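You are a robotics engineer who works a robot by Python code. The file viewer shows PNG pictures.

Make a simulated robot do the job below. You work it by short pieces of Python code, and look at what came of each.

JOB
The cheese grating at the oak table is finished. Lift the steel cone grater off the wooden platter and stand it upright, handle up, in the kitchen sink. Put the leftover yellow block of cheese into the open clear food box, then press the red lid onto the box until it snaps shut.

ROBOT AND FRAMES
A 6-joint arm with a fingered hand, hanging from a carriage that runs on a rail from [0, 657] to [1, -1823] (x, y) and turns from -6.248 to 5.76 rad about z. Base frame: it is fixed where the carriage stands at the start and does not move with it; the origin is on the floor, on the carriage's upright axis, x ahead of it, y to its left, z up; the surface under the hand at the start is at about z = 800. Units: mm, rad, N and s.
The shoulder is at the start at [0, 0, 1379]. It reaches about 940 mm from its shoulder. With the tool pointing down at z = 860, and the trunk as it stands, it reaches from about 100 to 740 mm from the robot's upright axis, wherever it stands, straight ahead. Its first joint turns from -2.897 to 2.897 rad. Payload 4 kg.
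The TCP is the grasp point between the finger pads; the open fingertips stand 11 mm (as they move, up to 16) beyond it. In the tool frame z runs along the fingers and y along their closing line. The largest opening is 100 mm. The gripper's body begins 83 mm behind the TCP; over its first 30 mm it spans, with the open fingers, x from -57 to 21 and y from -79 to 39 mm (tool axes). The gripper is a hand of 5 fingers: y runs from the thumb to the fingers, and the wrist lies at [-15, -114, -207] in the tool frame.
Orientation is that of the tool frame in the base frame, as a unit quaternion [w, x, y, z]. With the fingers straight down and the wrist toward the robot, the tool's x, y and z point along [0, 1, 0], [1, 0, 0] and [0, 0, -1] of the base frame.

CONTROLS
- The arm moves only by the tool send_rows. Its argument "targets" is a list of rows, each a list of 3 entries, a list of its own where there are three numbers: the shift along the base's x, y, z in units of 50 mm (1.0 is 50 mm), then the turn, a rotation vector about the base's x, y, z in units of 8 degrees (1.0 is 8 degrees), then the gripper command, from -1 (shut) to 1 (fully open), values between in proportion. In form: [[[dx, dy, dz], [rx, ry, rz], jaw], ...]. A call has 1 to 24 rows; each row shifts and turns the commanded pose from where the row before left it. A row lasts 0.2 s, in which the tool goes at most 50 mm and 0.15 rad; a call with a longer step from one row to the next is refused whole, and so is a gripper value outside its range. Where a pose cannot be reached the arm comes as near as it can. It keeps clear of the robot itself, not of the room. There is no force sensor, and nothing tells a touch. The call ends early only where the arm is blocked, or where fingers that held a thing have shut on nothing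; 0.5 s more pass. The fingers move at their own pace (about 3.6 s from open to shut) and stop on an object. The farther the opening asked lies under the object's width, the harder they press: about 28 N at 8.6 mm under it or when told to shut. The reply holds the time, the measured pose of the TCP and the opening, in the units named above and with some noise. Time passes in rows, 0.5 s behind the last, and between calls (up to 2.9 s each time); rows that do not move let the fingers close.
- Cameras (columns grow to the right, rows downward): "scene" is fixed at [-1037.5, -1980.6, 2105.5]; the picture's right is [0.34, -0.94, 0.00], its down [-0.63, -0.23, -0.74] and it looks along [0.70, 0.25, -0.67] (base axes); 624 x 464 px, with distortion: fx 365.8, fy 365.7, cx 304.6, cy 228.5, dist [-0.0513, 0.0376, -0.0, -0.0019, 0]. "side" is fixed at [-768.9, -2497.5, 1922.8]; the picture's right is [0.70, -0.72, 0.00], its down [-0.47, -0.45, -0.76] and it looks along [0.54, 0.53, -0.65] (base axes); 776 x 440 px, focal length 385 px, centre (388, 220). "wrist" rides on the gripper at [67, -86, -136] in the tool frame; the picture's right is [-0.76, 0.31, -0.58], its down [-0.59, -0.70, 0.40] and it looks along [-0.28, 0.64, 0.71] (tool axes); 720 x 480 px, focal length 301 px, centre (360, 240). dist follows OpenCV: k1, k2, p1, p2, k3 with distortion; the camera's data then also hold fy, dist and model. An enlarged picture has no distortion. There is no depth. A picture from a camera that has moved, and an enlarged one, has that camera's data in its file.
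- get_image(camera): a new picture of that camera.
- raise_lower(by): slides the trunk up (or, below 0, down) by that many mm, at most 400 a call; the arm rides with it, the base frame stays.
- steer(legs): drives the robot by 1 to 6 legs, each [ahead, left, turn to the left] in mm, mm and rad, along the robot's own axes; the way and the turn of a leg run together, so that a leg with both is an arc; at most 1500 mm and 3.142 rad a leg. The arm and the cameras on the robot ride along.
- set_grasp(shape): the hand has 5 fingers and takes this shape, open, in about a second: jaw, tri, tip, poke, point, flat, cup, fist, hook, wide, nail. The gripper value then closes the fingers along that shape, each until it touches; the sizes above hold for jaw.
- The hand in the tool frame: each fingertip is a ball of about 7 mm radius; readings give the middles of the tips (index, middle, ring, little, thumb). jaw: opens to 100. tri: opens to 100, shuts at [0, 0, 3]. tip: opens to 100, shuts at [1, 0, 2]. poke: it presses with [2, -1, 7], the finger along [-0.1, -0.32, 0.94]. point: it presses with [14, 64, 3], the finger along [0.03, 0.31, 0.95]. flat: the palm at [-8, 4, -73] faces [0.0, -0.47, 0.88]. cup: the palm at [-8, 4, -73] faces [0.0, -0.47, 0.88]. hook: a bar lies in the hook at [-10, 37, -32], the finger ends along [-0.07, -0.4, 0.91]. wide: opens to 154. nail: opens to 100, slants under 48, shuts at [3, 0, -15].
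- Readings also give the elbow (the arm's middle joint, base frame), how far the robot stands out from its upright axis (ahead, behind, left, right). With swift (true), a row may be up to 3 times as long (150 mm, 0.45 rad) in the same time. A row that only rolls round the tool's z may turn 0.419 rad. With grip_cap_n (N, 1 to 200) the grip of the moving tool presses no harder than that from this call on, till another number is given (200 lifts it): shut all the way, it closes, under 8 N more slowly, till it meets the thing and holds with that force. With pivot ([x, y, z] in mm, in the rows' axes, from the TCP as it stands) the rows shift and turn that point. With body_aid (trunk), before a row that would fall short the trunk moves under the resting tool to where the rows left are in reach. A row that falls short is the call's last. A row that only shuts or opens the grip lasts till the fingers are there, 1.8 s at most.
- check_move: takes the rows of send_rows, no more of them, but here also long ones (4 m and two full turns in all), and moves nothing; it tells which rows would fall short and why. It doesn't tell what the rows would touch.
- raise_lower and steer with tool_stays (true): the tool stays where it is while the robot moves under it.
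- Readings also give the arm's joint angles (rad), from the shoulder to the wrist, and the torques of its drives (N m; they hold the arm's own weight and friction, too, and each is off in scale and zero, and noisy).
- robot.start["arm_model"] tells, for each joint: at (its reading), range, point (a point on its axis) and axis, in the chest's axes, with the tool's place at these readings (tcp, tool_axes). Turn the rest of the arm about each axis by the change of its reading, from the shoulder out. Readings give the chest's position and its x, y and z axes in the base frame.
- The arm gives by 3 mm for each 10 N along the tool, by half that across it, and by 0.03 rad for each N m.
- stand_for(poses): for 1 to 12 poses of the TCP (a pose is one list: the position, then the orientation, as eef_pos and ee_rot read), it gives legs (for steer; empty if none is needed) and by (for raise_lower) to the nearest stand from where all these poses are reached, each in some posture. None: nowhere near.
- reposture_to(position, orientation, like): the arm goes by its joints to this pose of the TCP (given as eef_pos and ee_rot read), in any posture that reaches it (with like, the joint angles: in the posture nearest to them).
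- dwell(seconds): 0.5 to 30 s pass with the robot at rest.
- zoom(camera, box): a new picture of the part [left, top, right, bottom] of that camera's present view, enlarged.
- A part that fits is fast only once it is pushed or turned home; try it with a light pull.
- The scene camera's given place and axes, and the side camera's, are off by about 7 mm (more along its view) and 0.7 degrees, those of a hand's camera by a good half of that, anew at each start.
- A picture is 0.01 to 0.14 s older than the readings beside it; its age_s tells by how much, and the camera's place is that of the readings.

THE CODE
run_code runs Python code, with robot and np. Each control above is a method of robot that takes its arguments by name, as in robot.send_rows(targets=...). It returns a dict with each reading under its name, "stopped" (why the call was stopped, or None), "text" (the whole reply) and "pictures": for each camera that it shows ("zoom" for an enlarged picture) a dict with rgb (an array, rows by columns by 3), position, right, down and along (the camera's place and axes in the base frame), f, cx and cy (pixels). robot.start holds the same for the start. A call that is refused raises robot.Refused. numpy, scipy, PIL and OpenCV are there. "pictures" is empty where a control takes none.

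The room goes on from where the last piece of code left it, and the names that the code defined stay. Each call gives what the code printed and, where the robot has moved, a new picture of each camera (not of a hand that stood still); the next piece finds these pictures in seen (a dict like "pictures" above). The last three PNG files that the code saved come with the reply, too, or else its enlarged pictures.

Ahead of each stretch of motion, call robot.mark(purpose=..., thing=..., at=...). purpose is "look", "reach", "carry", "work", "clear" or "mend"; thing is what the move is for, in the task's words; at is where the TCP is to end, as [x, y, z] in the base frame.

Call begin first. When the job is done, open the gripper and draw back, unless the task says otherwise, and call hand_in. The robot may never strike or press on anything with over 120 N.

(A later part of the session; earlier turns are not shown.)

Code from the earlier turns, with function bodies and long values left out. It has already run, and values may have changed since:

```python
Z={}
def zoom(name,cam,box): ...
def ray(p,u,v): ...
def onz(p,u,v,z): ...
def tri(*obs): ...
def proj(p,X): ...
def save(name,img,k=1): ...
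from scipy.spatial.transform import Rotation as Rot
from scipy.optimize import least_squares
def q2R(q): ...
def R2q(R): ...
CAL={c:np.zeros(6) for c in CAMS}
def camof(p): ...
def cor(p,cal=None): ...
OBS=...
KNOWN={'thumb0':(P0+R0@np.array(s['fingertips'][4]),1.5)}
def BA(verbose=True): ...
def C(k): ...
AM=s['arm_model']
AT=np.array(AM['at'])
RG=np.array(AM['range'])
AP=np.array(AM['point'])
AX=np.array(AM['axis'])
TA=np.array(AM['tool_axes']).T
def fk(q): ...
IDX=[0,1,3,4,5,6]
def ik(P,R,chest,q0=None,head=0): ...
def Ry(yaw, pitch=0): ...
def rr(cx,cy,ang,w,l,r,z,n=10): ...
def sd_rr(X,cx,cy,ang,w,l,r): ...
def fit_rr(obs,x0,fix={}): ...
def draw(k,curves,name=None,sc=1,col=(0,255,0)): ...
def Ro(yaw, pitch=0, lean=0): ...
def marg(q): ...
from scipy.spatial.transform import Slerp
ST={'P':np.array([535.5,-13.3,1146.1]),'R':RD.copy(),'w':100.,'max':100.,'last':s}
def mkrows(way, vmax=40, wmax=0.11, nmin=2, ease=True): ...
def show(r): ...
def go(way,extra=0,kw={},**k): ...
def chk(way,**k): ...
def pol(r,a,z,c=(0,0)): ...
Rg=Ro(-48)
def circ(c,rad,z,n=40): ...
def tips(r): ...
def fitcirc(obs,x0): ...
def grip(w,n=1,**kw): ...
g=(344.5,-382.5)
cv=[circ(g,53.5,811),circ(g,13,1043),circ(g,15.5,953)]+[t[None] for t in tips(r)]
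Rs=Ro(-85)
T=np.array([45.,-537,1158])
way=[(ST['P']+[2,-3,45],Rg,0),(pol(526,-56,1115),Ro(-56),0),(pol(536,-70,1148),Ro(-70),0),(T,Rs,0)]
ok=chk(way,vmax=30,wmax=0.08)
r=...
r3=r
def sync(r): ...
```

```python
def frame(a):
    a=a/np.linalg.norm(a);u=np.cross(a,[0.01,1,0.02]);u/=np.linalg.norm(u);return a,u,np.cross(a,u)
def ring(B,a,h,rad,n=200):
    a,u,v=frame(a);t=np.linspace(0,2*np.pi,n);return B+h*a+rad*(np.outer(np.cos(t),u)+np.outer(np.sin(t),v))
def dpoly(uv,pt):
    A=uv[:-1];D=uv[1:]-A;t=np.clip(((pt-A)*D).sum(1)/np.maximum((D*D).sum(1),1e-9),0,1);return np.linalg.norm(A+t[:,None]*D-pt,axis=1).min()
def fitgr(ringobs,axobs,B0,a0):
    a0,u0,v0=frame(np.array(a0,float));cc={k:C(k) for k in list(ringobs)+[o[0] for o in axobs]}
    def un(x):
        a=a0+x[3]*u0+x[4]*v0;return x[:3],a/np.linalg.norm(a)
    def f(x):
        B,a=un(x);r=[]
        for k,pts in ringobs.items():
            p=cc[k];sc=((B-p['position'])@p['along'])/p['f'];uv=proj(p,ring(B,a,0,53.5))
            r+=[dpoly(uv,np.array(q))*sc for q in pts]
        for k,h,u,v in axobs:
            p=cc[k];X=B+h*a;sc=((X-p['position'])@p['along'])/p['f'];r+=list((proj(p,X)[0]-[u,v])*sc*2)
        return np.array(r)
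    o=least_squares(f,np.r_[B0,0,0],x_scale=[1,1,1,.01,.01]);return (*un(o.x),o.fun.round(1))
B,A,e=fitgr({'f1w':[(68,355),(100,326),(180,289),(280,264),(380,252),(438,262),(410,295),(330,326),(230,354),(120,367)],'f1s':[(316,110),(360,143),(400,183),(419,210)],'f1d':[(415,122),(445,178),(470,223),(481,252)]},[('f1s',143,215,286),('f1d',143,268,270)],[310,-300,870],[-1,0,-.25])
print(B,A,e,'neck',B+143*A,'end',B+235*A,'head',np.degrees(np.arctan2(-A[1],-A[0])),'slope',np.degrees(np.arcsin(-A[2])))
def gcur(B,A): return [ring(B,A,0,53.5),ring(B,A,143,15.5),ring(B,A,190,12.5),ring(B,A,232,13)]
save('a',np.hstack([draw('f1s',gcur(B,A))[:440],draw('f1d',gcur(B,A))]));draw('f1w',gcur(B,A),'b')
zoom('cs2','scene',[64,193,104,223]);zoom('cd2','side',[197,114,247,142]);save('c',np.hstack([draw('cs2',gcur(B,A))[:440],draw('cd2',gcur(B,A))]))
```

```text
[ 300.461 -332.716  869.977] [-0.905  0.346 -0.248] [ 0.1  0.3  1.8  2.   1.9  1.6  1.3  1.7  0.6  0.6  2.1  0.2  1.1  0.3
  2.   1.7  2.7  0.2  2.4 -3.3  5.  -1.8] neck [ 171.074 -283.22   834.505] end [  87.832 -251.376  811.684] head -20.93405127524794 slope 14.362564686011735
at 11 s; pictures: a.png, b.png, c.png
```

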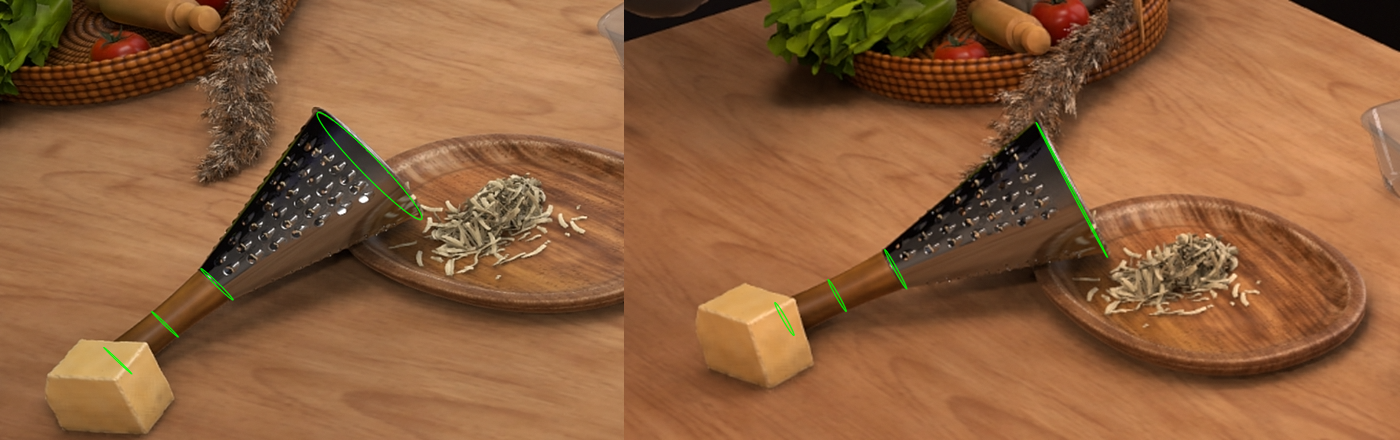

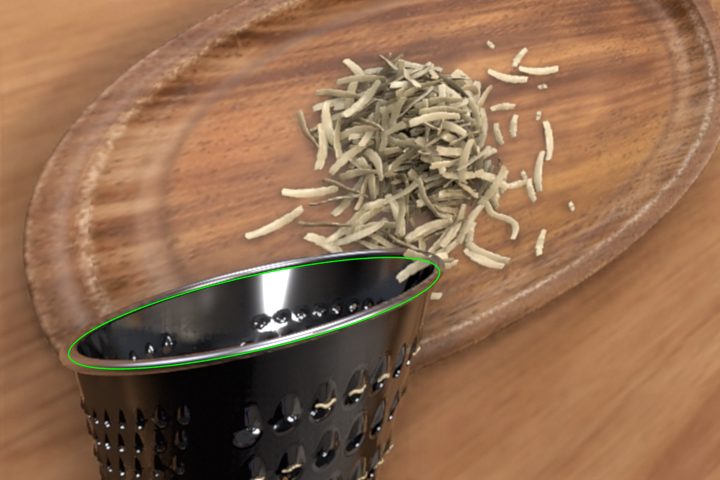

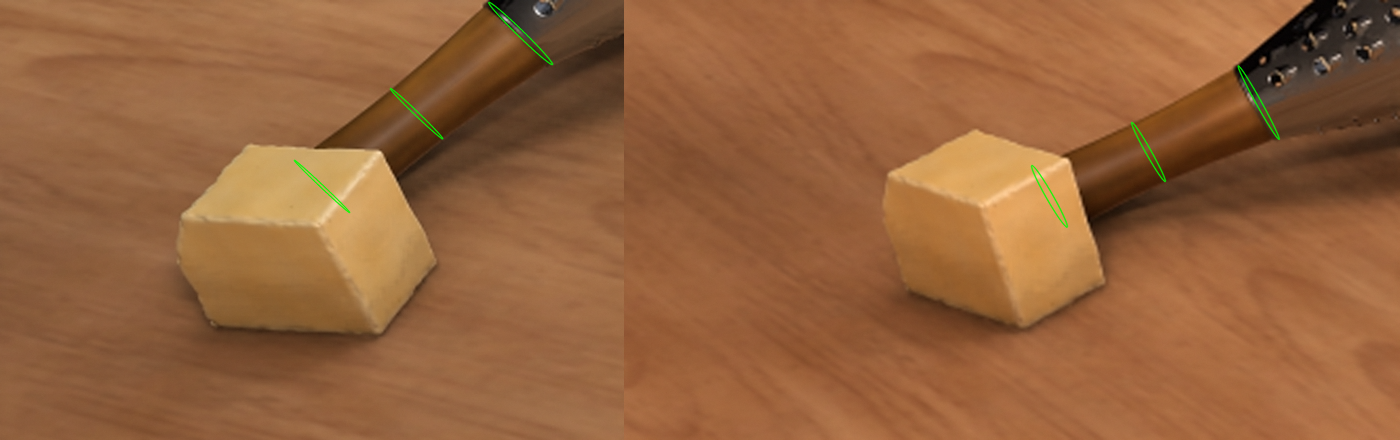

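```python
def graspR(A,lam,roll):
    n=np.array([0,0,-1.]);n-=A*(n@A);n/=np.linalg.norm(n)      # toward the table, across the handle
    n=Rot.from_rotvec(A*np.radians(roll)).apply(n)
    l=np.radians(lam);z=n*np.cos(l)-A*np.sin(l);x=A*np.cos(l)+n*np.sin(l)
    return np.c_[x,np.cross(z,x),z],n
def plan(B,A,lam=28,roll=10,h=180,dl=3.5):
    R,n=graspR(A,lam,roll);P=B+h*A-n*dl
    n0=graspR(A,0,0)[1];piv=B+n0*54.5
    ax=np.cross(A,[0,0,1.]);ang=np.arccos(A[2]);ax/=np.linalg.norm(ax)
    return P,R,piv,ax,ang
for roll in (-10,10):
    P,R,piv,ax,ang=plan(B,A,roll=roll);print(roll,P,R.T,piv,np.degrees(ang))
def arc(P,R,piv,ax,a,lift=0):
    Q=Rot.from_rotvec(ax*a).as_matrix();return piv+Q@(P-piv)+[0,0,lift],Q@R
```

```text
-10 [ 136.581 -270.676  828.666] [[-0.663  0.341 -0.667]
 [ 0.312  0.935  0.168]
 [ 0.681 -0.096 -0.726]] [ 313.087 -337.546  817.181] 104.36256468601174
10 [ 137.015 -269.54   828.666] [[-0.721  0.188 -0.667]
 [ 0.392  0.904 -0.168]
 [ 0.571 -0.383 -0.726]] [ 313.087 -337.546  817.181] 104.36256468601174
at 11 s; pictures: none, as the robot has not moved
```

```python
Pg,Rg2,piv,ax,ang=plan(B,A)
def ikm(P,R,ch):
    best=None;az=-np.arctan2(*( (P+R@[-15,-114,-207]-ch)[[1,0]]))
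    for q5 in (-1.2,0.6):
        for q6 in (-1.5,0,1.5):
            q,e,pts=ik(P,R,ch,np.array([az,0.1,0,1.5,0,q5,q6]))
            sc=marg(q) if e<0.5 else -e
            if best is None or sc>best[0]: best=(sc,q,pts)
    return best
def track(poses,ch,q=None,v=False):
    if q is None: q=ikm(*poses[0],ch)[1]
    out=[]
    for P,R in poses:
        q2,e,pts=ik(P,R,ch,q);out.append((marg(q2) if e<.5 else -e,np.abs(q2-q).max(),pts[3][2],pts[4][2],pts[5][2]));q=q2
        if v: print(np.round(P),q,round(e,1),'elbow',pts[3].round(),'j5',pts[4].round(),'wrist',pts[5].round())
    o=np.array(out);return np.r_[o[:,0].min(),o[:,1].max(),o[:,2:].min(0)],q
poses=[(Pg-Rg2[:,2]*40+[0,0,40],Rg2)]+[arc(Pg,Rg2,piv,ax,a) for a in np.linspace(0,ang,9)]+[arc(Pg,Rg2,piv,ax,ang,l) for l in (60,130)]
for cy in (0,-200,-400,-600,-700,-780,-850):
    for h in (1379,1450,1520):
        print(cy,h,track(poses,np.array([0,cy,h]))[0].round(2))
```

```text
0 1379 [-223.45    1.79 1005.98 1041.87 1044.18]
0 1450 [-194.27    1.72 1077.01 1063.09 1063.84]
0 1520 [-109.79    1.5  1281.49 1066.82 1008.08]
-200 1379 [-422.18    0.45 1193.84 1035.51 1000.71]
-200 1450 [-396.67    0.56 1242.05 1052.43 1008.09]
-200 1520 [-377.44    0.47 1269.55 1059.21 1008.09]
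-400 1379 [-404.35    1.29 1177.26  996.5   990.95]
-400 1450 [-355.13    0.79 1228.31 1041.93 1008.08]
-400 1520 [-314.38    0.65 1258.81 1048.9  1008.08]
-600 1379 [-207.08    1.49 1006.01 1068.89 1071.88]
-600 1450 [-166.9     1.71 1076.98 1009.56 1008.09]
-600 1520 [-120.29    1.4  1146.99 1019.32 1008.09]
-700 1379 [-178.42    1.29 1015.07 1003.79 1004.14]
-700 1450 [-108.68    2.33 1087.9  1013.08 1008.09]
-700 1520 [ -73.49    1.11 1149.65 1028.06 1008.09]
-780 1379 [-158.03    0.37 1058.17 1010.09 1008.09]
-780 1450 [ -61.97    1.46 1098.11 1022.82 1008.09]
-780 1520 [ -62.15    0.94 1165.57 1057.92 1022.7 ]
-850 1379 [-144.73    0.68 1080.58 1023.94 1008.09]
-850 1450 [ -56.11    1.19 1126.22 1051.27 1022.28]
-850 1520 [ -74.98    0.75 1195.08 1081.56 1044.54]
at 11 s; pictures: none, as the robot has not moved
```

```python
print(RG.T)
print(track(poses,np.array([0,-780,1450]),v=True))
def ikall(P,R,ch,n=25,seed=0):
    rng=np.random.default_rng(seed);sol=[]
    for i in range(n):
        q,e,pts=ik(P,R,ch,rng.uniform(RG[:,0],RG[:,1]+1e-9))
        if e<.5 and not any(np.abs(q-a).max()<.02 for a in sol): sol.append(q)
    return sol
for i in (1,3,5,7,9,11):
    print(i,ikall(*poses[i],np.array([0,-780,1450])))
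```

```text
[[-2.862 -1.152  0.     0.035 -1.466 -2.007 -3.002]
 [ 2.862  2.164  0.     2.566  1.466  2.007  3.002]]
[ 114. -254.  898.] [-1.798  0.582  0.     0.815  1.312 -0.718 -0.915] 0.0 elbow [ -53. -551. 1161.] j5 [-107. -317. 1081.] wrist [ -38. -281. 1077.]
[ 137. -270.  829.] [-1.745  0.572  0.     0.582  1.087 -0.614 -0.634] 0.0 elbow [ -40. -551. 1158.] j5 [ -77. -341. 1023.] wrist [ -15. -296. 1008.]
[ 144. -272.  871.] [-1.651  0.396  0.     1.144  1.106 -0.898 -0.861] 0.0 elbow [ -14. -603. 1122.] j5 [ -34. -355. 1077.] wrist [  33. -315. 1076.]
[ 160. -278.  911.] [-1.508  0.323  0.     1.443  1.004 -1.162 -0.887] 0.0 elbow [  10. -627. 1110.] j5 [  26. -375. 1122.] wrist [  94. -338. 1130.]
[ 183. -287.  945.] [-1.192  0.238  0.     1.661 -0.004 -1.409 -0.103] 0.0 elbow [  46. -665. 1098.] j5 [ 138. -434. 1143.] wrist [ 165. -365. 1168.]
[ 214. -299.  973.] [-0.839  0.445  0.     1.491 -1.461 -1.212  1.124] 0.0 elbow [ 129. -636. 1131.] j5 [ 294. -453. 1185.] wrist [ 242. -395. 1188.]
[ 249. -312.  993.] [-0.681  0.487  0.     1.358 -1.466 -0.959  1.072] 20.9 elbow [ 161. -650. 1140.] j5 [ 355. -492. 1171.] wrist [ 313. -427. 1173.]
[ 288. -327. 1004.] [-0.545  0.811  0.     0.616 -1.466 -0.732  0.813] 32.7 elbow [ 252. -627. 1222.] j5 [ 459. -502. 1149.] wrist [ 425. -431. 1147.]
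[ 328. -343. 1006.] [-0.426  1.029  0.     0.051 -1.42  -0.586  0.532] 0.7 elbow [ 307. -641. 1291.] j5 [ 492. -557. 1140.] wrist [ 469. -482. 1134.]
[ 367. -358.  997.] [-0.338  0.979  0.     0.085 -1.458 -0.496  0.602] 43.3 elbow [ 310. -671. 1274.] j5 [ 499. -605. 1120.] wrist [ 480. -529. 1115.]
[ 367. -358. 1057.] [-0.358  1.075  0.     0.035 -1.466 -0.496  0.667] 38.9 elbow [ 322. -659. 1306.] j5 [ 516. -587. 1162.] wrist [ 496. -511. 1158.]
[ 367. -358. 1127.] [-0.387  1.171  0.     0.035 -1.466 -0.497  0.771] 62.0 elbow [ 330. -646. 1340.] j5 [ 534. -563. 1216.] wrist [ 511. -488. 1213.]
(array([ -61.974,    1.457, 1098.108, 1022.824, 1008.086]), array([-0.387,  1.171,  0.   ,  0.035, -1.466, -0.497,  0.771]))
1 [array([-1.745,  0.572,  0.   ,  0.582,  1.087, -0.614, -0.634])]
3 [array([-1.508,  0.323,  0.   ,  1.443,  1.004, -1.162, -0.887])]
5 [array([-0.839,  0.445,  0.   ,  1.491, -1.461, -1.212,  1.124])]
7 []
9 []
11 []
at 11 s; pictures: none, as the robot has not moved
```

```python
def arc2(P,R,piv,ax,a,psi,lift=0):
    Q=(Rot.from_euler('z',psi,degrees=True)*Rot.from_rotvec(ax*a)).as_matrix();return piv+Q@(P-piv)+[0,0,lift],Q@R
def upposes(P,R,piv,ax,ang,psi,n=11):
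    out=[]
    for t in np.linspace(0,1,n):
        k=np.clip((t-0.3)/0.7,0,1);out.append(arc2(P,R,piv,ax,ang*t,psi*k**1.3,2*min(1,5*t)+28*np.clip((t-.7)/.3,0,1)**1.5))
    return out
for psi in (-65,-85):
  poses=[(Pg-Rg2[:,2]*30+[0,0,50],Rg2)]+upposes(Pg,Rg2,piv,ax,ang,psi)
  poses+=[(poses[-1][0]+[0,0,100],poses[-1][1])]
  for cy in (-600,-660,-720,-780):
    for h in (1379,1450,1520):
        print(psi,cy,h,*[a.round(2) for a in track(poses,np.array([0,cy,h]))])
```

```text
-65 -600 1379 [ -64.25    1.04 1006.19 1068.89 1071.88] [-0.47  0.1   0.    2.57  1.47 -2.01 -0.5 ]
-65 -600 1450 [ -86.49    0.29 1077.   1009.56 1008.09] [-0.46  0.02  0.    2.52  1.47 -2.01 -0.58]
-65 -600 1520 [ -20.53    1.02 1147.03 1019.32 1008.09] [ 0.3  -0.18  0.    2.1  -1.47 -0.42  1.6 ]
-65 -660 1379 [ -69.9     0.91 1009.23 1074.84 1077.59] [-0.57  0.15  0.    2.54  1.47 -2.01 -0.45]
-65 -660 1450 [ -90.14    0.31 1081.46 1011.12 1008.09] [-0.57  0.11  0.    2.42  1.47 -2.01 -0.53]
-65 -660 1520 [   0.09    0.84 1147.13 1023.23 1008.09] [ 0.09 -0.13  0.    2.09 -1.38 -0.49  1.67]
-65 -720 1379 [ -63.72    1.29 1018.09 1007.23 1007.34] [-0.72  0.22  0.    2.45  1.47 -1.9  -0.39]
-65 -720 1450 [  -6.59    2.07 1077.59 1014.53 1008.09] [-0.14 -0.02  0.    2.24 -1.32 -0.67  1.95]
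-65 -720 1520 [   0.22    0.66 1147.17 1032.2  1008.09] [-0.17 -0.13  0.    2.06 -1.1  -0.57  1.6 ]
-65 -780 1379 [ -68.83    0.53 1026.07 1010.09 1008.09] [-0.88  0.3   0.    2.36  1.47 -1.75 -0.32]
-65 -780 1450 [   0.14    1.01 1077.01 1022.82 1008.09] [-0.38  0.01  0.    2.17 -1.05 -0.77  1.82]
-65 -780 1520 [ -18.48    0.59 1146.99 1057.92 1022.7 ] [-0.41 -0.09  0.    2.   -0.83 -0.63  1.53]
-85 -600 1379 [ -64.25    1.04 1006.07 1068.89 1071.88] [-0.43  0.08  0.    2.57  1.47 -2.01 -0.38]
-85 -600 1450 [ -90.73    0.44 1077.   1009.56 1008.09] [-0.54 -0.03  0.    2.57  1.47 -1.83 -0.36]
-85 -600 1520 [   0.      0.92 1147.01 1019.32 1008.09] [ 0.26 -0.46  0.    2.3  -1.14 -0.51  1.53]
-85 -660 1379 [ -69.9     0.86 1005.98 1074.84 1077.59] [-0.75  0.1   0.    2.57  1.47 -1.67 -0.22]
-85 -660 1450 [ -67.89    1.96 1081.46 1011.12 1008.09] [-0.2  -0.38  0.    2.48 -0.78 -0.8   1.65]
-85 -660 1520 [   0.1     0.75 1147.13 1023.23 1008.09] [-0.28 -0.47  0.    2.28 -0.54 -0.6   1.39]
-85 -720 1379 [ -39.93    1.63 1007.58 1007.23 1007.34] [-0.64 -0.19  0.    2.55 -0.28 -1.16  1.48]
-85 -720 1450 [  -3.19    1.81 1077.67 1014.53 1008.09] [-0.71 -0.32  0.    2.4  -0.07 -0.89  1.3 ]
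-85 -720 1520 [   0.22    0.59 1148.55 1032.2  1008.09] [-0.72 -0.38  0.    2.22 -0.04 -0.65  1.27]
-85 -780 1379 [ -42.62    1.38 1007.85 1010.09 1008.09] [-1.14 -0.    0.    2.44  0.89 -1.12  0.57]
-85 -780 1450 [   0.14    1.05 1077.07 1022.82 1008.09] [-1.02 -0.18  0.    2.29  0.38 -0.9   1.05]
-85 -780 1520 [ -18.48    0.59 1146.98 1057.92 1022.7 ] [-0.98 -0.25  0.    2.12  0.26 -0.67  1.18]
at 11 s; pictures: none, as the robot has not moved
```

```python
import time
AXN=AX/np.maximum(np.linalg.norm(AX,axis=1,keepdims=True),1e-9)
def rod(a,t):
    K=np.array([[0,-a[2],a[1]],[a[2],0,-a[0]],[-a[1],a[0],0]]);return np.eye(3)+np.sin(t)*K+(1-np.cos(t))*K@K
def fkj(q):
    R=np.eye(3);t=np.zeros(3);ps=[];as_=[]
    for i in IDX:
        ps.append(R@AP[i]+t);as_.append(R@AXN[i]);Ri=rod(AXN[i],q[i]-AT[i]);t=R@(AP[i]-Ri@AP[i])+t;R=R@Ri
    p=R@np.array(AM['tcp'])+t;as_=np.array(as_)
    return p,R@TA,np.vstack([np.cross(as_,p-np.array(ps)).T,200*as_.T])
def ikf(P,R,ch,q):
    q=q.copy()
    for it in range(25):
        p,r,J=fkj(q);e=np.r_[P-ch-p,200*Rot.from_matrix(R@r.T).as_rotvec()]
        if np.linalg.norm(e)<0.05: return q,True
        d=np.linalg.solve(J.T@J+4*np.eye(6),J.T@e);q[IDX]+=d*min(1,.4/np.abs(d).max())
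    return q,False
def liftf(t): return 2*min(1,5*t)+28*np.clip((t-.7)/.3,0,1)**1.5
def dp(P,R,piv,ax,ang,ch,n=13):
    sc,q,_=ikm(P,R,ch)
    if sc<0: return None
    cur={0:(0,q,[0],[q])}
    for t in np.linspace(0,1,n)[1:]:
        nx={}
        for psi in range(-130,21,5):
            prev=[k for k in cur if abs(k-psi)<=15]
            if not prev: continue
            k0=min(prev,key=lambda k:cur[k][0]);q,ok=ikf(*arc2(P,R,piv,ax,ang*t,psi,liftf(t)),ch,cur[k0][1])
            if not ok or marg(q)<0.05: continue
            c=lambda k:cur[k][0]+((q-cur[k][1])**2).sum()+np.radians(psi-k)**2*1.5+max(0,.4-marg(q))**2*3
            k=min(prev,key=c);nx[psi]=(c(k),q,cur[k][2]+[psi],cur[k][3]+[q])
        cur=nx
        if not cur: return None
    return min(cur.values(),key=lambda v:v[0])
for cy in (-620,-670,-720,-770):
    for h in (1480,1520,1560,1600):
        o=dp(Pg,Rg2,piv,ax,ang,np.array([0,cy,h]))
        print(cy,h,None if o is None else (round(o[0],2),o[2],round(min(map(marg,o[3])),2),o[3][0].round(2)))
```

```text
-620 1480 (np.float64(2.39), [0, 0, 0, -5, -20, -35, -50, -65, -80, -90, -95, -100, -100], np.float64(0.17), array([-1.85,  0.07,  0.  ,  1.25,  1.3 , -0.71, -0.81]))
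-620 1520 (np.float64(1.63), [0, -5, -15, -25, -35, -50, -65, -80, -90, -100, -105, -105, -105], np.float64(0.3), array([-1.84,  0.1 ,  0.  ,  1.06,  1.17, -0.65, -0.62]))
-620 1560 (np.float64(1.46), [0, -10, -20, -30, -40, -50, -65, -75, -85, -90, -95, -100, -100], np.float64(0.42), array([-1.83,  0.16,  0.  ,  0.82,  1.04, -0.57, -0.43]))
-620 1600 (np.float64(1.5), [0, -15, -25, -35, -45, -55, -65, -75, -85, -90, -95, -100, -100], np.float64(0.32), array([-1.81,  0.34,  0.  ,  0.35,  0.91, -0.39, -0.16]))
-670 1480 (np.float64(1.88), [0, 0, -5, -10, -20, -35, -50, -65, -80, -90, -95, -100, -100], np.float64(0.24), array([-1.81,  0.21,  0.  ,  1.07,  1.22, -0.68, -0.76]))
-670 1520 (np.float64(1.39), [0, -10, -20, -30, -40, -50, -60, -70, -80, -90, -95, -100, -100], np.float64(0.36), array([-1.8 ,  0.25,  0.  ,  0.85,  1.1 , -0.61, -0.57]))
-670 1560 (np.float64(1.39), [0, -10, -20, -30, -40, -50, -60, -70, -80, -85, -90, -95, -95], np.float64(0.47), array([-1.78,  0.37,  0.  ,  0.5 ,  0.96, -0.48, -0.34]))
-670 1600 None
-720 1480 (np.float64(1.37), [0, -10, -20, -30, -40, -50, -60, -70, -80, -90, -95, -100, -100], np.float64(0.32), array([-1.77,  0.37,  0.  ,  0.82,  1.13, -0.64, -0.67]))
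-720 1520 (np.float64(1.3), [0, -10, -20, -30, -40, -50, -60, -70, -80, -85, -90, -95, -95], np.float64(0.47), array([-1.76,  0.46,  0.  ,  0.51,  1.  , -0.53, -0.44]))
-720 1560 None
-720 1600 None
-770 1480 (np.float64(1.25), [0, -10, -20, -30, -40, -50, -60, -70, -80, -90, -95, -100, -100], np.float64(0.35), array([-1.74,  0.61,  0.  ,  0.39,  1.  , -0.53, -0.48]))
-770 1520 None
-770 1560 None
-770 1600 None
at 11 s; pictures: none, as the robot has not moved
```

```python
def lin(P0,R0,P1,R1,n=10):
    f=Slerp([0,1],Rot.from_matrix([R0,R1]));return [(np.array(P0)+(np.array(P1)-P0)*t,f(t).as_matrix()) for t in np.linspace(0,1,n)]
Ppre=Pg-Rg2[:,2]*25+[0,0,55]
for Pm,Rm in [([260,-340,1040],Ro(0)),([290,-340,1030],Ro(20,0,20)),([300,-330,1020],Ro(30,-10,20))]:
    o,q=track(lin(ST['P']+[0,0,150],ST['R'],Pm,Rm),np.array([0,0,1529]),np.array(r3['joint angles']));print(o,q)
    m=[]
    for cy in np.linspace(0,-690,15):
        q2,e,pts=ik(Pm,Rm,np.array([0,cy,1529]),q);m.append((marg(q2) if e<.5 else -e,np.abs(q2-q).max()));q=q2
    print(np.array(m).T.round(2),q)
    print(track(lin(Pm,Rm,Ppre,Rg2),np.array([0,-690,1529]),q))
```

```text
[ -14.737    0.302 1177.149 1252.598 1256.163] [ 0.931  0.238  0.     1.785  1.466 -2.007 -2.287]
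[[-14.74  -8.99  -5.96  -9.9  -15.24 -19.91 -20.56   0.14   0.06 -12.37
  -24.32 -33.97 -41.03 -45.3  -46.52]
 [  0.     0.15   0.12   0.14   0.19   0.26   0.35   2.05   1.99   0.18
    0.11   0.08   0.1    0.12   0.15]] [-1.325  0.072  0.     1.848  1.466 -0.968 -0.311]
(array([ -46.518,    0.109, 1161.545, 1086.736, 1081.233]), array([-1.83 ,  0.292,  0.   ,  1.032,  1.28 , -0.704, -0.819]))
[ -32.016    0.437 1177.725 1256.92  1260.6  ] [ 0.862  0.243  0.     1.796  1.466 -2.007 -2.706]
[[-32.02 -29.63 -30.43 -32.83 -35.23 -35.15   0.22   0.22   0.09  -9.89
  -21.25 -30.09 -36.15 -39.19 -38.75]
 [  0.     0.14   0.13   0.17   0.22   0.29   1.88   1.13   0.65   0.15
    0.1    0.09   0.11   0.14   0.17]] [-1.31   0.183  0.     1.666  1.466 -0.874 -0.783]
(array([ -38.754,    0.086, 1170.88 , 1086.736, 1081.233]), array([-1.83 ,  0.292,  0.   ,  1.032,  1.28 , -0.704, -0.819]))
[ -16.801    0.39  1177.883 1246.916 1250.285] [ 0.783  0.244  0.     1.753  1.466 -1.927 -2.79 ]
[[-16.8  -14.24 -14.11 -15.22 -16.12 -15.06   0.27   0.18  -7.17 -17.08
  -25.73 -32.34 -36.32 -37.11 -33.76]
 [  0.     0.15   0.13   0.16   0.2    0.24   1.65   1.47   0.2    0.14
    0.11   0.1    0.12   0.15   0.19]] [-1.233  0.286  0.     1.544  1.466 -1.027 -0.952]
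(array([ -33.761,    0.087, 1180.376, 1086.736, 1081.233]), array([-1.83 ,  0.292,  0.   ,  1.032,  1.28 , -0.704, -0.819]))
at 11 s; pictures: none, as the robot has not moved
```

```python
robot.mark(purpose='mend',thing='steel cone grater',at=Pg.round(0).tolist())
r=robot.set_grasp(shape='tri');ST['w']=100;show(r)
r=robot.raise_lower(by=150);show(r)
r=robot.steer(legs=[[0,-690,0]]);sync(r);show(r);print(r['text'])
```

```text
{'stopped': None, 'time_s': 11.8, 'eef_pos': [285.7, -443.8, 1120.2], 'ee_rot': [0.003, 0.959, 0.283, -0.002], 'grip_width': 99.5, 'fingertips': [[8.8, 54.7, -0.1], [-9.1, 53.2, 4.9], [-23.9, -17.2, -38.6], [-34.4, -15.8, -44.4], [1.2, -56.0, 3.9]], 'joint angles': [1.026, 0.487, 0.0, 2.094, 0.04, -1.932, -0.061], 'joint torques': [0.04, 11.63, 2.19, 6.37, 0.25, 1.29, 0.1], 'elbow': [105.5, -175.4, 1069.4], 'chest position': [0.1, -0.5, 1379.1], 'robot x, y, heading': [1.8, 1.0, 0.003]}
cmd [ 285.7 -443.9 1120.3] err [ 0.   0.1 -0.1] rot err deg [-0.24  0.41  0.11]
{'stopped': None, 'time_s': 14.2, 'eef_pos': [284.8, -443.0, 1268.8], 'ee_rot': [0.003, 0.959, 0.283, -0.002], 'grip_width': 99.7, 'fingertips': [[8.8, 54.7, -0.1], [-9.1, 56.5, 4.0], [-24.0, -16.8, -41.3], [-32.9, -16.0, -48.6], [0.2, -57.4, 2.8]], 'joint angles': [1.026, 0.485, 0.0, 2.094, 0.04, -1.932, -0.061], 'joint torques': [0.33, 11.74, 2.35, 6.23, 0.18, 1.06, 0.13], 'elbow': [103.1, -178.7, 1219.2], 'chest position': [-1.0, 0.4, 1529.3], 'robot x, y, heading': [1.8, 1.0, 0.003]}
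cmd [ 285.7 -443.9 1120.3] err [ -0.9   0.9 148.5] rot err deg [-0.24  0.41  0.11]
{'stopped': None, 'time_s': 17.9, 'eef_pos': [285.3, -1134.5, 1269.1], 'ee_rot': [0.003, 0.959, 0.282, -0.001], 'grip_width': 99.7, 'fingertips': [[8.8, 54.7, -0.1], [-9.1, 56.5, 4.0], [-24.0, -16.8, -41.3], [-32.9, -16.0, -48.6], [0.2, -57.4, 2.8]], 'joint angles': [1.026, 0.487, 0.0, 2.094, 0.042, -1.934, -0.063], 'joint torques': [0.1, 11.23, 2.32, 6.03, 0.26, 1.09, 0.17], 'elbow': [104.9, -867.0, 1216.9], 'chest position': [1.7, -691.1, 1529.2], 'robot x, y, heading': [-0.5, -693.7, -0.002]}
cmd [  285.3 -1134.5  1269.1] err [0. 0. 0.] rot err deg [0. 0. 0.]
time_s: 17.9
eef_pos: [285.3, -1134.5, 1269.1]
ee_rot: [0.003, 0.959, 0.282, -0.001]
grip_width: 99.7
shape: tri
fingertips: [[8.8, 54.7, -0.1], [-9.1, 56.5, 4.0], [-24.0, -16.8, -41.3], [-32.9, -16.0, -48.6], [0.2, -57.4, 2.8]]
joint angles: [1.026, 0.487, 0.0, 2.094, 0.042, -1.934, -0.063]
joint torques: [0.1, 11.23, 2.32, 6.03, 0.26, 1.09, 0.17]
elbow: [104.9, -867.0, 1216.9]
trunk travel left (down, up): [-482.0, 118.0]
robot x, y, heading: [-0.5, -693.7, -0.002]
stands out: [334.0, 97.0, 97.0, 513.0]
chest position: [1.7, -691.1, 1529.2]
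chest axes: [[1.0, -0.0014, 0.0003], [0.0014, 1.0, -0.0003], [-0.0003, 0.0003, 1.0]]
at 18 s; pictures: scene, wrist, side
```

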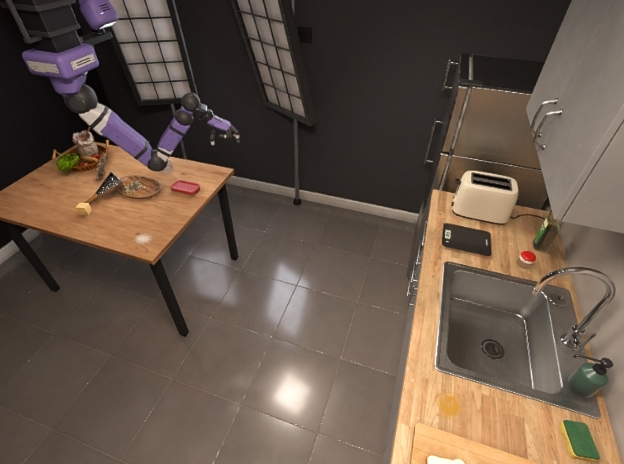

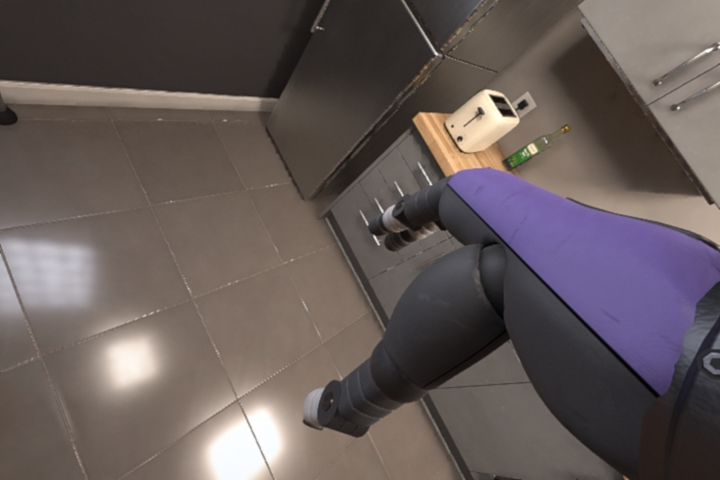

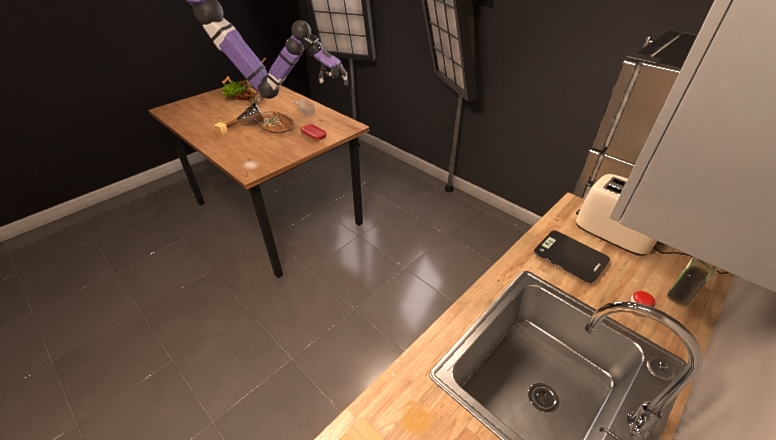

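```python
r4=r;Z['W4']=seen['wrist']
zoom('t4s','scene',[196,110,252,152]);zoom('t4d','side',[300,55,366,92])
def jway(P,R,w,n=6,ex=None,qend=None):
    ch=np.array(ST['last']['chest position']);q0=np.array(ST['last']['joint angles'])
    q1=ikm(np.array(P),R,ch)[1] if qend is None else qend
    way=[]
    for t in np.linspace(0,1,n+1)[1:-1]:
        tt=np.full(7,t) if ex is None else t**np.array(ex,float)
        p,r_,_=fk(q0+(q1-q0)*tt);way.append((p+ch,r_,ST['w']+(w-ST['w'])*t))
    way.append((np.array(P,float),R,w));return way
Pg,Rg2,piv,ax,ang=plan(B,A,lam=27,roll=10,h=181,dl=2.5)
Ppre=Pg-Rg2[:,2]*10+[0,0,62]
way=jway(Ppre+[12,-8,50],Rg2,56,n=9,ex=[1,.8,1,1.4,1.3,1,1.3])+[(Ppre,Rg2,50)]
for a,b,c in way: print(a.round(),b[:,2].round(2),round(c))
rows,P,R=mkrows(way,vmax=48,wmax=0.14);print(len(rows))
print(track(list(zip(P,R.as_matrix())),np.array(r['chest position']),np.array(r['joint angles'])))
save('a',np.hstack([draw('t4s',[t[None] for t in tips(r4)])[:440],draw('t4d',[t[None] for t in tips(r4)])]))
```

```text
[  421. -1037.  1250.] [ 0.05 -0.02 -1.  ] 95
[ 520. -907. 1226.] [ 0.1 -0.  -1. ] 90
[ 574. -755. 1195.] [ 0.12  0.02 -0.99] 85
[ 578. -599. 1156.] [ 0.12  0.02 -0.99] 80
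[ 535. -457. 1111.] [ 0.11 -0.01 -0.99] 76
[ 453. -346. 1062.] [ 0.13 -0.1  -0.99] 71
[ 347. -277. 1014.] [ 0.21 -0.21 -0.96] 66
[ 238. -256.  973.] [ 0.35 -0.32 -0.88] 61
[ 143. -274.  947.] [ 0.56 -0.38 -0.74] 56
[ 131. -266.  897.] [ 0.56 -0.38 -0.74] 50
31
(array([  -0.865,    0.9  , 1176.514, 1084.395, 1078.451]), array([-1.809,  0.268,  0.   ,  1.059,  1.252, -0.71 , -0.806]))
at 18 s; pictures: a.png
```

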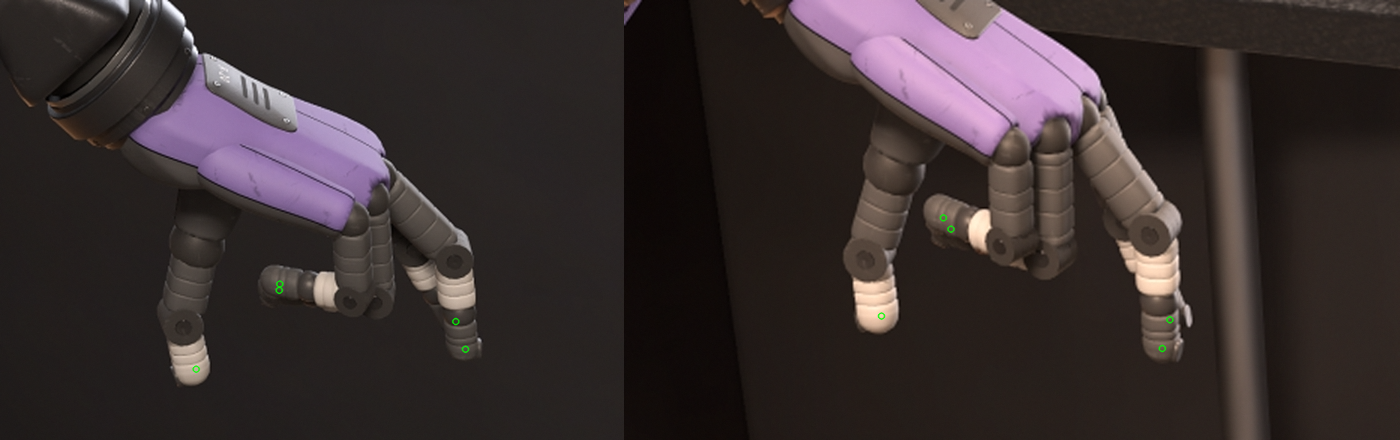

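```python
c0=(1.7,-691.1)
way1=[(pol(505,-33,1205,c0),Ro(-33),92),(pol(485,-8,1135,c0),Ro(-8),84),(pol(470,17,1075,c0),Ro(17),76)]
way2=[(pol(462,37,1025,c0),Slerp([0,1],Rot.from_matrix([Ro(37),Rot.from_euler('z',-36,degrees=True).as_matrix()@Rg2]))(.25).as_matrix(),68),
      (pol(452,57,980,c0),Slerp([0,1],Rot.from_matrix([Ro(57),Rot.from_euler('z',-16,degrees=True).as_matrix()@Rg2]))(.65).as_matrix(),60),(Ppre+[14,-6,42],Rg2,53),(Ppre,Rg2,50)]
def golong(way,dry=False,kw={},**k):
    rows,P,R=mkrows(way,**k)
    o,q=track(list(zip(P,R.as_matrix())),np.array(ST['last']['chest position']),np.array(ST['last']['joint angles']))
    print(len(rows),'rows; margin,dq,z elbow,j5,wrist',o,q)
    if dry or o[0]<-1: return None
    nc=int(np.ceil(len(rows)/24));idx=np.linspace(0,len(rows),nc+1).round().astype(int)
    for a,b in zip(idx[:-1],idx[1:]):
        r=robot.send_rows(targets=rows[a:b],**kw)
        ST['P']=P[b];ST['R']=R[b].as_matrix();ST['w']=(rows[b-1][2]+1)/2*ST['max'];show(r);MID.append(r)
        if r['stopped']: sync(r);break
    return r
MID=[]
robot.mark(purpose='mend',thing='steel cone grater',at=Pg.round(0).tolist())
r=golong(way1+way2,vmax=46,wmax=0.135)
```

```text
28 rows; margin,dq,z elbow,j5,wrist [  -1.158    1.759 1160.646 1084.395 1078.451] [-1.809  0.268  0.     1.059  1.252 -0.71  -0.806]
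at 18 s; pictures: none, as the robot has not moved
```

```python
rows,P,R=mkrows(way1+way2,vmax=46,wmax=0.135)
ch=np.array(r4['chest position']);q=np.array(r4['joint angles'])
for p,rr_ in zip(P,R.as_matrix()):
    q,e,_=ik(p,rr_,ch,q);J=fkj(q)[2];print(p.round(),q,round(e,1),np.linalg.svd(J)[1][-1].round(1),np.sign(np.linalg.det(J)))
```

```text
[  285. -1134.  1269.] [ 1.029  0.482  0.     2.099  0.044 -1.931 -0.067] 0.0 48.4 1.0
[  300. -1122.  1264.] [ 0.993  0.468  0.     2.103  0.043 -1.921 -0.065] 0.0 47.5 1.0
[  326. -1099.  1255.] [ 0.926  0.442  0.     2.109  0.041 -1.902 -0.061] 0.0 45.6 1.0
[  357. -1067.  1242.] [ 0.84   0.41   0.     2.113  0.04  -1.875 -0.058] 0.0 43.0 1.0
[  385. -1034.  1230.] [ 0.756  0.378  0.     2.115  0.044 -1.845 -0.06 ] 0.0 40.2 1.0
[ 408. -999. 1217.] [ 0.675  0.345  0.     2.117  0.053 -1.816 -0.07 ] 0.0 37.3 1.0
[ 426. -963. 1204.] [ 0.595  0.309  0.     2.123  0.071 -1.786 -0.089] 0.0 34.5 1.0
[ 442. -925. 1190.] [ 0.511  0.272  0.     2.126  0.09  -1.753 -0.11 ] 0.0 31.3 1.0
[ 457. -885. 1177.] [ 0.422  0.238  0.     2.122  0.102 -1.715 -0.12 ] 0.0 27.6 1.0
[ 470. -843. 1162.] [ 0.331  0.208  0.     2.112  0.112 -1.675 -0.127] 0.0 23.7 1.0
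[ 479. -801. 1148.] [ 0.24   0.179  0.     2.102  0.128 -1.635 -0.139] 0.0 19.7 1.0
[ 482. -759. 1135.] [ 0.147  0.148  0.     2.095  0.159 -1.598 -0.165] 0.0 16.0 1.0
[ 480. -716. 1122.] [ 0.047  0.118  0.     2.091  0.225 -1.564 -0.223] 0.0 12.6 1.0
[ 475. -673. 1110.] [-0.061  0.093  0.     2.084  0.309 -1.529 -0.292] 0.0 9.1 1.0
[ 468. -630. 1098.] [-0.189  0.08   0.     2.068  0.479 -1.494 -0.431] 0.0 5.4 1.0
[ 459. -588. 1086.] [-0.385  0.156  0.     2.006  1.164 -1.46  -1.029] 1.2 0.0 1.0
[ 450. -548. 1073.] [-0.148  0.062  0.     2.013 -0.596 -1.408  0.456] 0.0 3.8 -1.0
[ 434. -509. 1060.] [-0.517  0.054  0.     1.984  0.619 -1.372 -0.547] 0.0 7.7 -1.0
[ 413. -470. 1047.] [-0.684  0.076  0.     1.938  0.892 -1.317 -0.775] 0.0 14.5 -1.0
[ 388. -435. 1033.] [-0.822  0.087  0.     1.894  1.016 -1.265 -0.875] 0.0 21.2 -1.0
[ 361. -402. 1021.] [-0.953  0.099  0.     1.844  1.105 -1.205 -0.947] 0.0 29.1 -1.0
[ 331. -372. 1009.] [-1.103  0.115  0.     1.784  1.205 -1.122 -1.02 ] 0.0 40.3 -1.0
[ 296. -343.  997.] [-1.248  0.135  0.     1.712  1.281 -1.047 -1.067] 0.0 51.8 -1.0
[ 261. -319.  985.] [-1.381  0.159  0.     1.628  1.333 -0.981 -1.093] 0.0 63.2 -1.0
[ 224. -301.  972.] [-1.516  0.176  0.     1.54   1.366 -0.906 -1.094] 0.0 75.7 -1.0
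[ 182. -285.  960.] [-1.66   0.201  0.     1.432  1.4   -0.83  -1.083] 0.0 89.0 -1.0
[ 149. -273.  943.] [-1.769  0.23   0.     1.294  1.388 -0.763 -1.043] 0.0 90.5 -1.0
[ 135. -268.  917.] [-1.803  0.252  0.     1.158  1.316 -0.733 -0.913] 0.0 81.9 -1.0
[ 131. -266.  897.] [-1.809  0.268  0.     1.059  1.252 -0.71  -0.806] 0.0 75.3 -1.0
at 18 s; pictures: none, as the robot has not moved
```

```python
qm=np.array([-0.72,0.03,0,1.83,0.35,-1.12,-0.28]);pm,rm,_=fk(qm);pm=pm+ch;print(pm,rm.T,np.linalg.det(fkj(qm)[2])<0)
robot.mark(purpose='mend',thing='steel cone grater',at=Pg.round(0).tolist())
r=robot.reposture_to(position=pm.tolist(),orientation=R2q(rm),like=qm.tolist());ST['P']=pm;ST['R']=rm;show(r)
r5=r
Z['W5']=robot.get_image(camera='wrist')['pictures']['wrist']
way=jway(Ppre+[12,-6,42],Rg2,54,n=4,ex=[1,1,1,1.2,1,1,1])+[(Ppre,Rg2,50)]
for a,b,c in way: print(a.round(),b[:,2].round(2),round(c))
if r['stopped'] is None: r=golong(way,vmax=38,wmax=0.12)
```

```text
[ 405.944 -397.235 1017.654] [[-0.557  0.826 -0.088]
 [ 0.823  0.563  0.078]
 [ 0.114 -0.029 -0.993]] True
{'stopped': None, 'time_s': 22.4, 'eef_pos': [405.9, -396.1, 1018.0], 'ee_rot': [0.055, 0.468, 0.882, 0.013], 'grip_width': 99.7, 'fingertips': [[8.8, 54.7, -0.1], [-9.1, 56.5, 4.0], [-24.0, -16.8, -41.3], [-32.9, -16.0, -48.6], [0.2, -57.4, 2.8]], 'joint angles': [-0.719, 0.033, 0.0, 1.829, 0.347, -1.126, -0.278], 'joint torques': [-0.2, 6.98, 2.4, 8.43, 0.24, 1.22, 0.12], 'elbow': [38.1, -656.8, 1160.1], 'chest position': [1.3, -690.6, 1529.2], 'robot x, y, heading': [-0.6, -693.3, -0.002]}
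cmd [ 405.9 -397.2 1017.7] err [-0.   1.1  0.3] rot err deg [ 0.03  0.29 -0.08]
[ 359. -324. 1002.] [ 0.18 -0.08 -0.98] 88
[ 293. -277.  975.] [ 0.26 -0.18 -0.95] 77
[ 217. -260.  951.] [ 0.39 -0.29 -0.88] 66
[ 143. -272.  939.] [ 0.56 -0.38 -0.74] 54
[ 131. -266.  897.] [ 0.56 -0.38 -0.74] 50
12 rows; margin,dq,z elbow,j5,wrist [   0.085    0.131 1159.347 1084.371 1078.451] [-1.809  0.266  0.     1.062  1.252 -0.71  -0.807]
{'stopped': None, 'time_s': 25.4, 'eef_pos': [131.1, -265.0, 896.4], 'ee_rot': [0.331, 0.16, 0.918, -0.149], 'grip_width': 54.0, 'fingertips': [[7.9, 32.6, 3.9], [-8.8, 32.7, 4.4], [-23.9, -17.0, -40.1], [-33.0, -16.2, -48.4], [-0.4, -32.7, 3.8]], 'joint angles': [-1.808, 0.267, 0.0, 1.059, 1.251, -0.707, -0.805], 'joint torques': [-0.11, 9.39, 2.69, 6.31, 0.6, 1.4, 0.16], 'elbow': [-31.4, -558.7, 1179.2], 'chest position': [1.2, -690.6, 1529.2], 'robot x, y, heading': [-0.6, -693.4, -0.002]}
cmd [ 130.7 -265.6  896.8] err [ 0.4  0.6 -0.4] rot err deg [-0.   -0.09  0.  ]
at 25 s; pictures: scene, wrist, side
```

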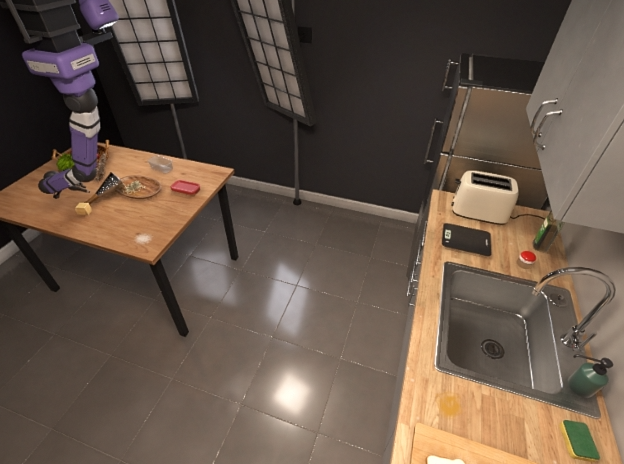

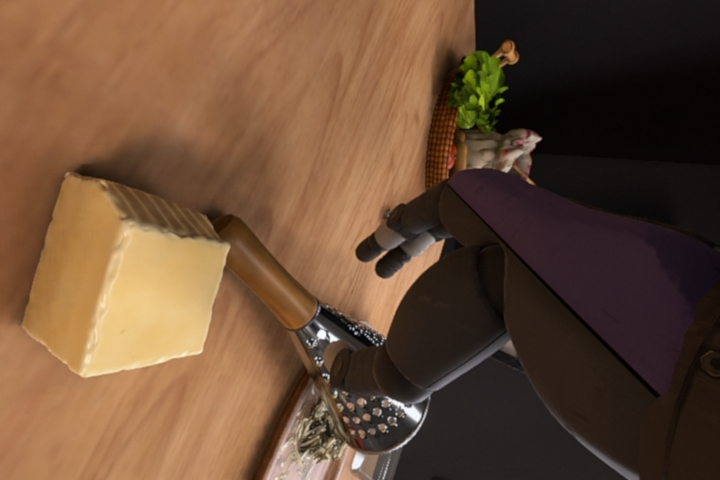

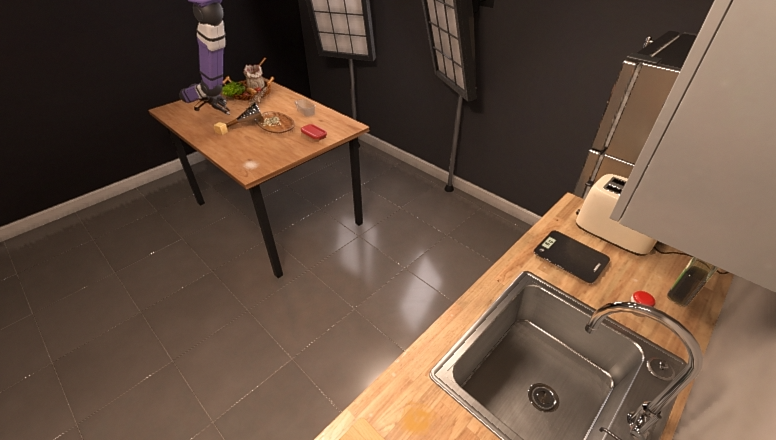

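```python
r6=r;Z['W6']=seen['wrist']
zoom('w6g','wrist',[180,190,450,370]);zoom('w6c','wrist',[0,160,345,390]);zoom('w6k','wrist',[250,310,490,470])
zoom('h6d','side',[180,80,286,140]);zoom('h6s','scene',[50,160,130,220])
cv=gcur(B,A)+[t[None] for t in tips(r6)]
save('a',np.hstack([draw('w6g',cv),draw('w6k',cv)]));save('b',np.hstack([draw('h6s',cv)[:440],draw('h6d',cv)]));save('c',Z['w6c']['rgb'])
```

```text
at 25 s; pictures: a.png, b.png, c.png
```

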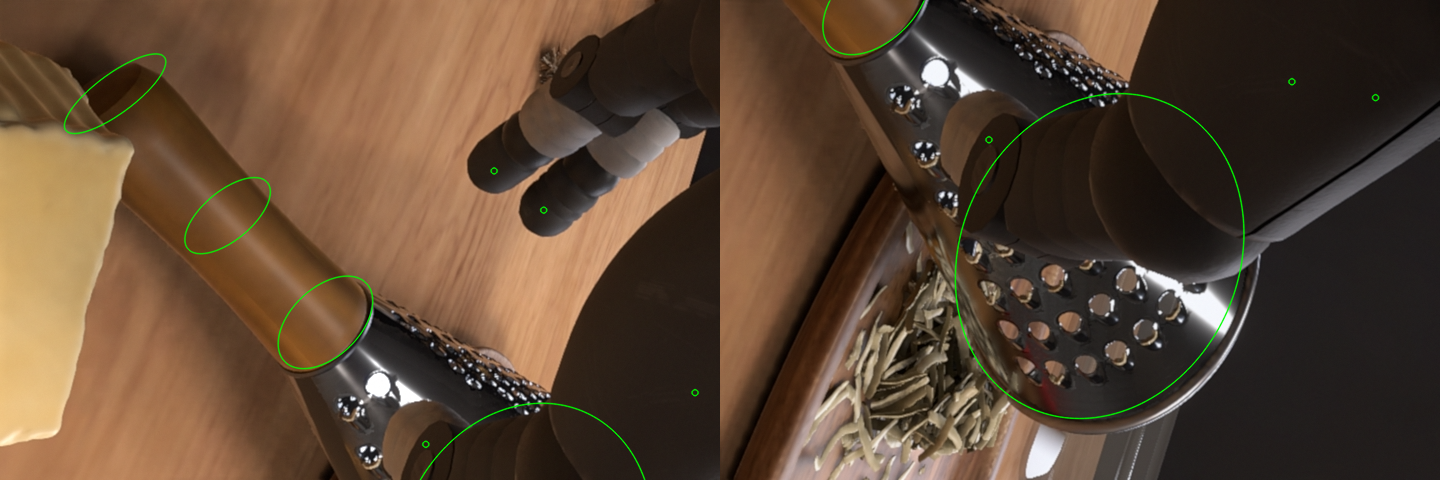

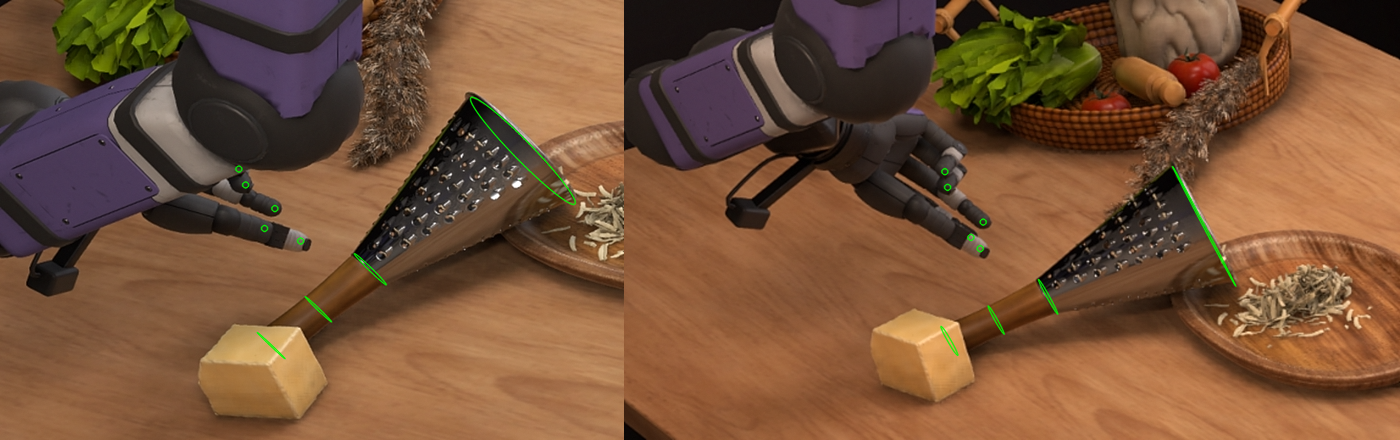

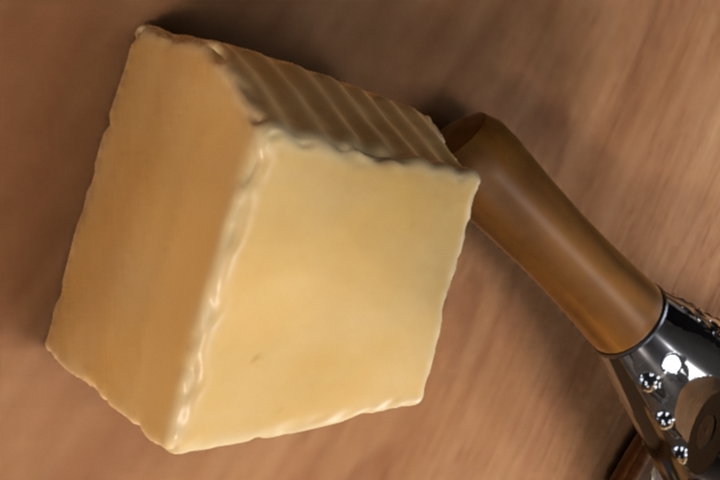

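```python
OBS.pop('cheese',None)
OBS.update({'c1':[('w6c',262,127),('cs2',182,216),('cd2',265,173)],'c2':[('w6c',479,177),('cs2',247,146),('cd2',351,130)],'c3':[('w6c',421,403),('cs2',381,152),('cd2',445,158)],'c4':[('w6c',176,452),('cs2',320,225),('cd2',361,206)],'c5':[('w6c',140,29),('cs2',212,325),('cd2',284,288)],'c6':[('w6c',47,346),('cs2',380,333),('cd2',399,326)]})
T6=tips(r6)
OBS['i6']=[('w6g',493,167)];KNOWN['i6']=(T6[0],1.0)
OBS['m6']=[('w6g',545,211),('h6s',276,210),('h6d',360,223)];KNOWN['m6']=(T6[1],1.0)
OBS['th4']=[('t4s',192,369),('t4d',254,315)];KNOWN['th4']=(tips(r4)[4],1.5)
PP=BA(False);print(CAL)
for n in ['c1','c2','c3','c4','c5','c6','tknot','drain']:print(n,PP[n])
SIL={'w6g':[(170,88),(235,170),(300,240),(360,283),(135,212),(185,252),(235,308),(282,366)],
     'cs2':[(330,137),(390,91),(440,45),(480,8),(400,172),(445,139),(500,98),(545,67)],
     'cd2':[(455,148),(508,124),(560,97),(605,73),(485,209),(540,183),(600,159),(645,142)]}
def silfit(SIL,B,A,v=True):
    a0,u0,v0=frame(A);M0=B+185*A
    rays=[ray(C(k),u,v) for k,pts in SIL.items() for u,v in pts]
    def f(x,det=False):
        a=a0+x[2]*u0+x[3]*v0;a/=np.linalg.norm(a);M=M0+x[0]*u0+x[1]*v0;r=[]
        for o,d in rays:
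            n=np.cross(a,d);dist=abs((o-M)@n)/np.linalg.norm(n);h=np.cross(o-M,d)@n/(n@n)/40
            r.append(dist-(x[4]+x[5]*h+x[6]*h*h))
        return (M,a,x[4:],np.round(r,1)) if det else np.array(r)
    return f(least_squares(f,[0,0,0,0,12,0,0]).x,True)
M,A2,rad,e=silfit(SIL,B,A);print(M,B+185*A,A2,A,rad,e)
print('neck',tri((C('w6g'),328,334),(C('cs2'),517,36),(C('cd2'),631,104)))
```

```text
{'scene': array([ 4.984, -3.111,  4.425,  0.082,  0.219,  0.448]), 'side': array([-3.994,  1.839, -1.691, -0.182,  0.052,  0.261]), 'wrist': array([-2.409, -2.089, -1.357,  0.055, -0.239, -0.075])}
c1 [  24.122 -273.69   854.438]
c2 [  64.309 -265.724  855.441]
c3 [  78.307 -313.467  854.638]
c4 [  37.914 -323.495  853.625]
c5 [  21.442 -263.754  803.472]
c6 [  37.522 -324.616  802.797]
tknot [ 563.109 -600.676  801.205]
drain [  -54.393 -2460.404   737.731]
[ 131.619 -271.353  825.662] [ 133.072 -268.683  824.087] [-0.914  0.32  -0.248] [-0.905  0.346 -0.248] [12.092 -1.207  2.015] [-0.2 -0.9 -1.6  0.1 -0.2 -1.1 -0.3  0.1  0.6  0.7  1.2  0.7 -0.5  0.4
  0.  -0.7  0.   0.1  0.1 -0.8  0.6  0.7  0.8  0.2]
neck (array([ 168.015, -286.442,  837.538]), [1.4, 0.5, 1.0])
at 25 s; pictures: none, as the robot has not moved
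```

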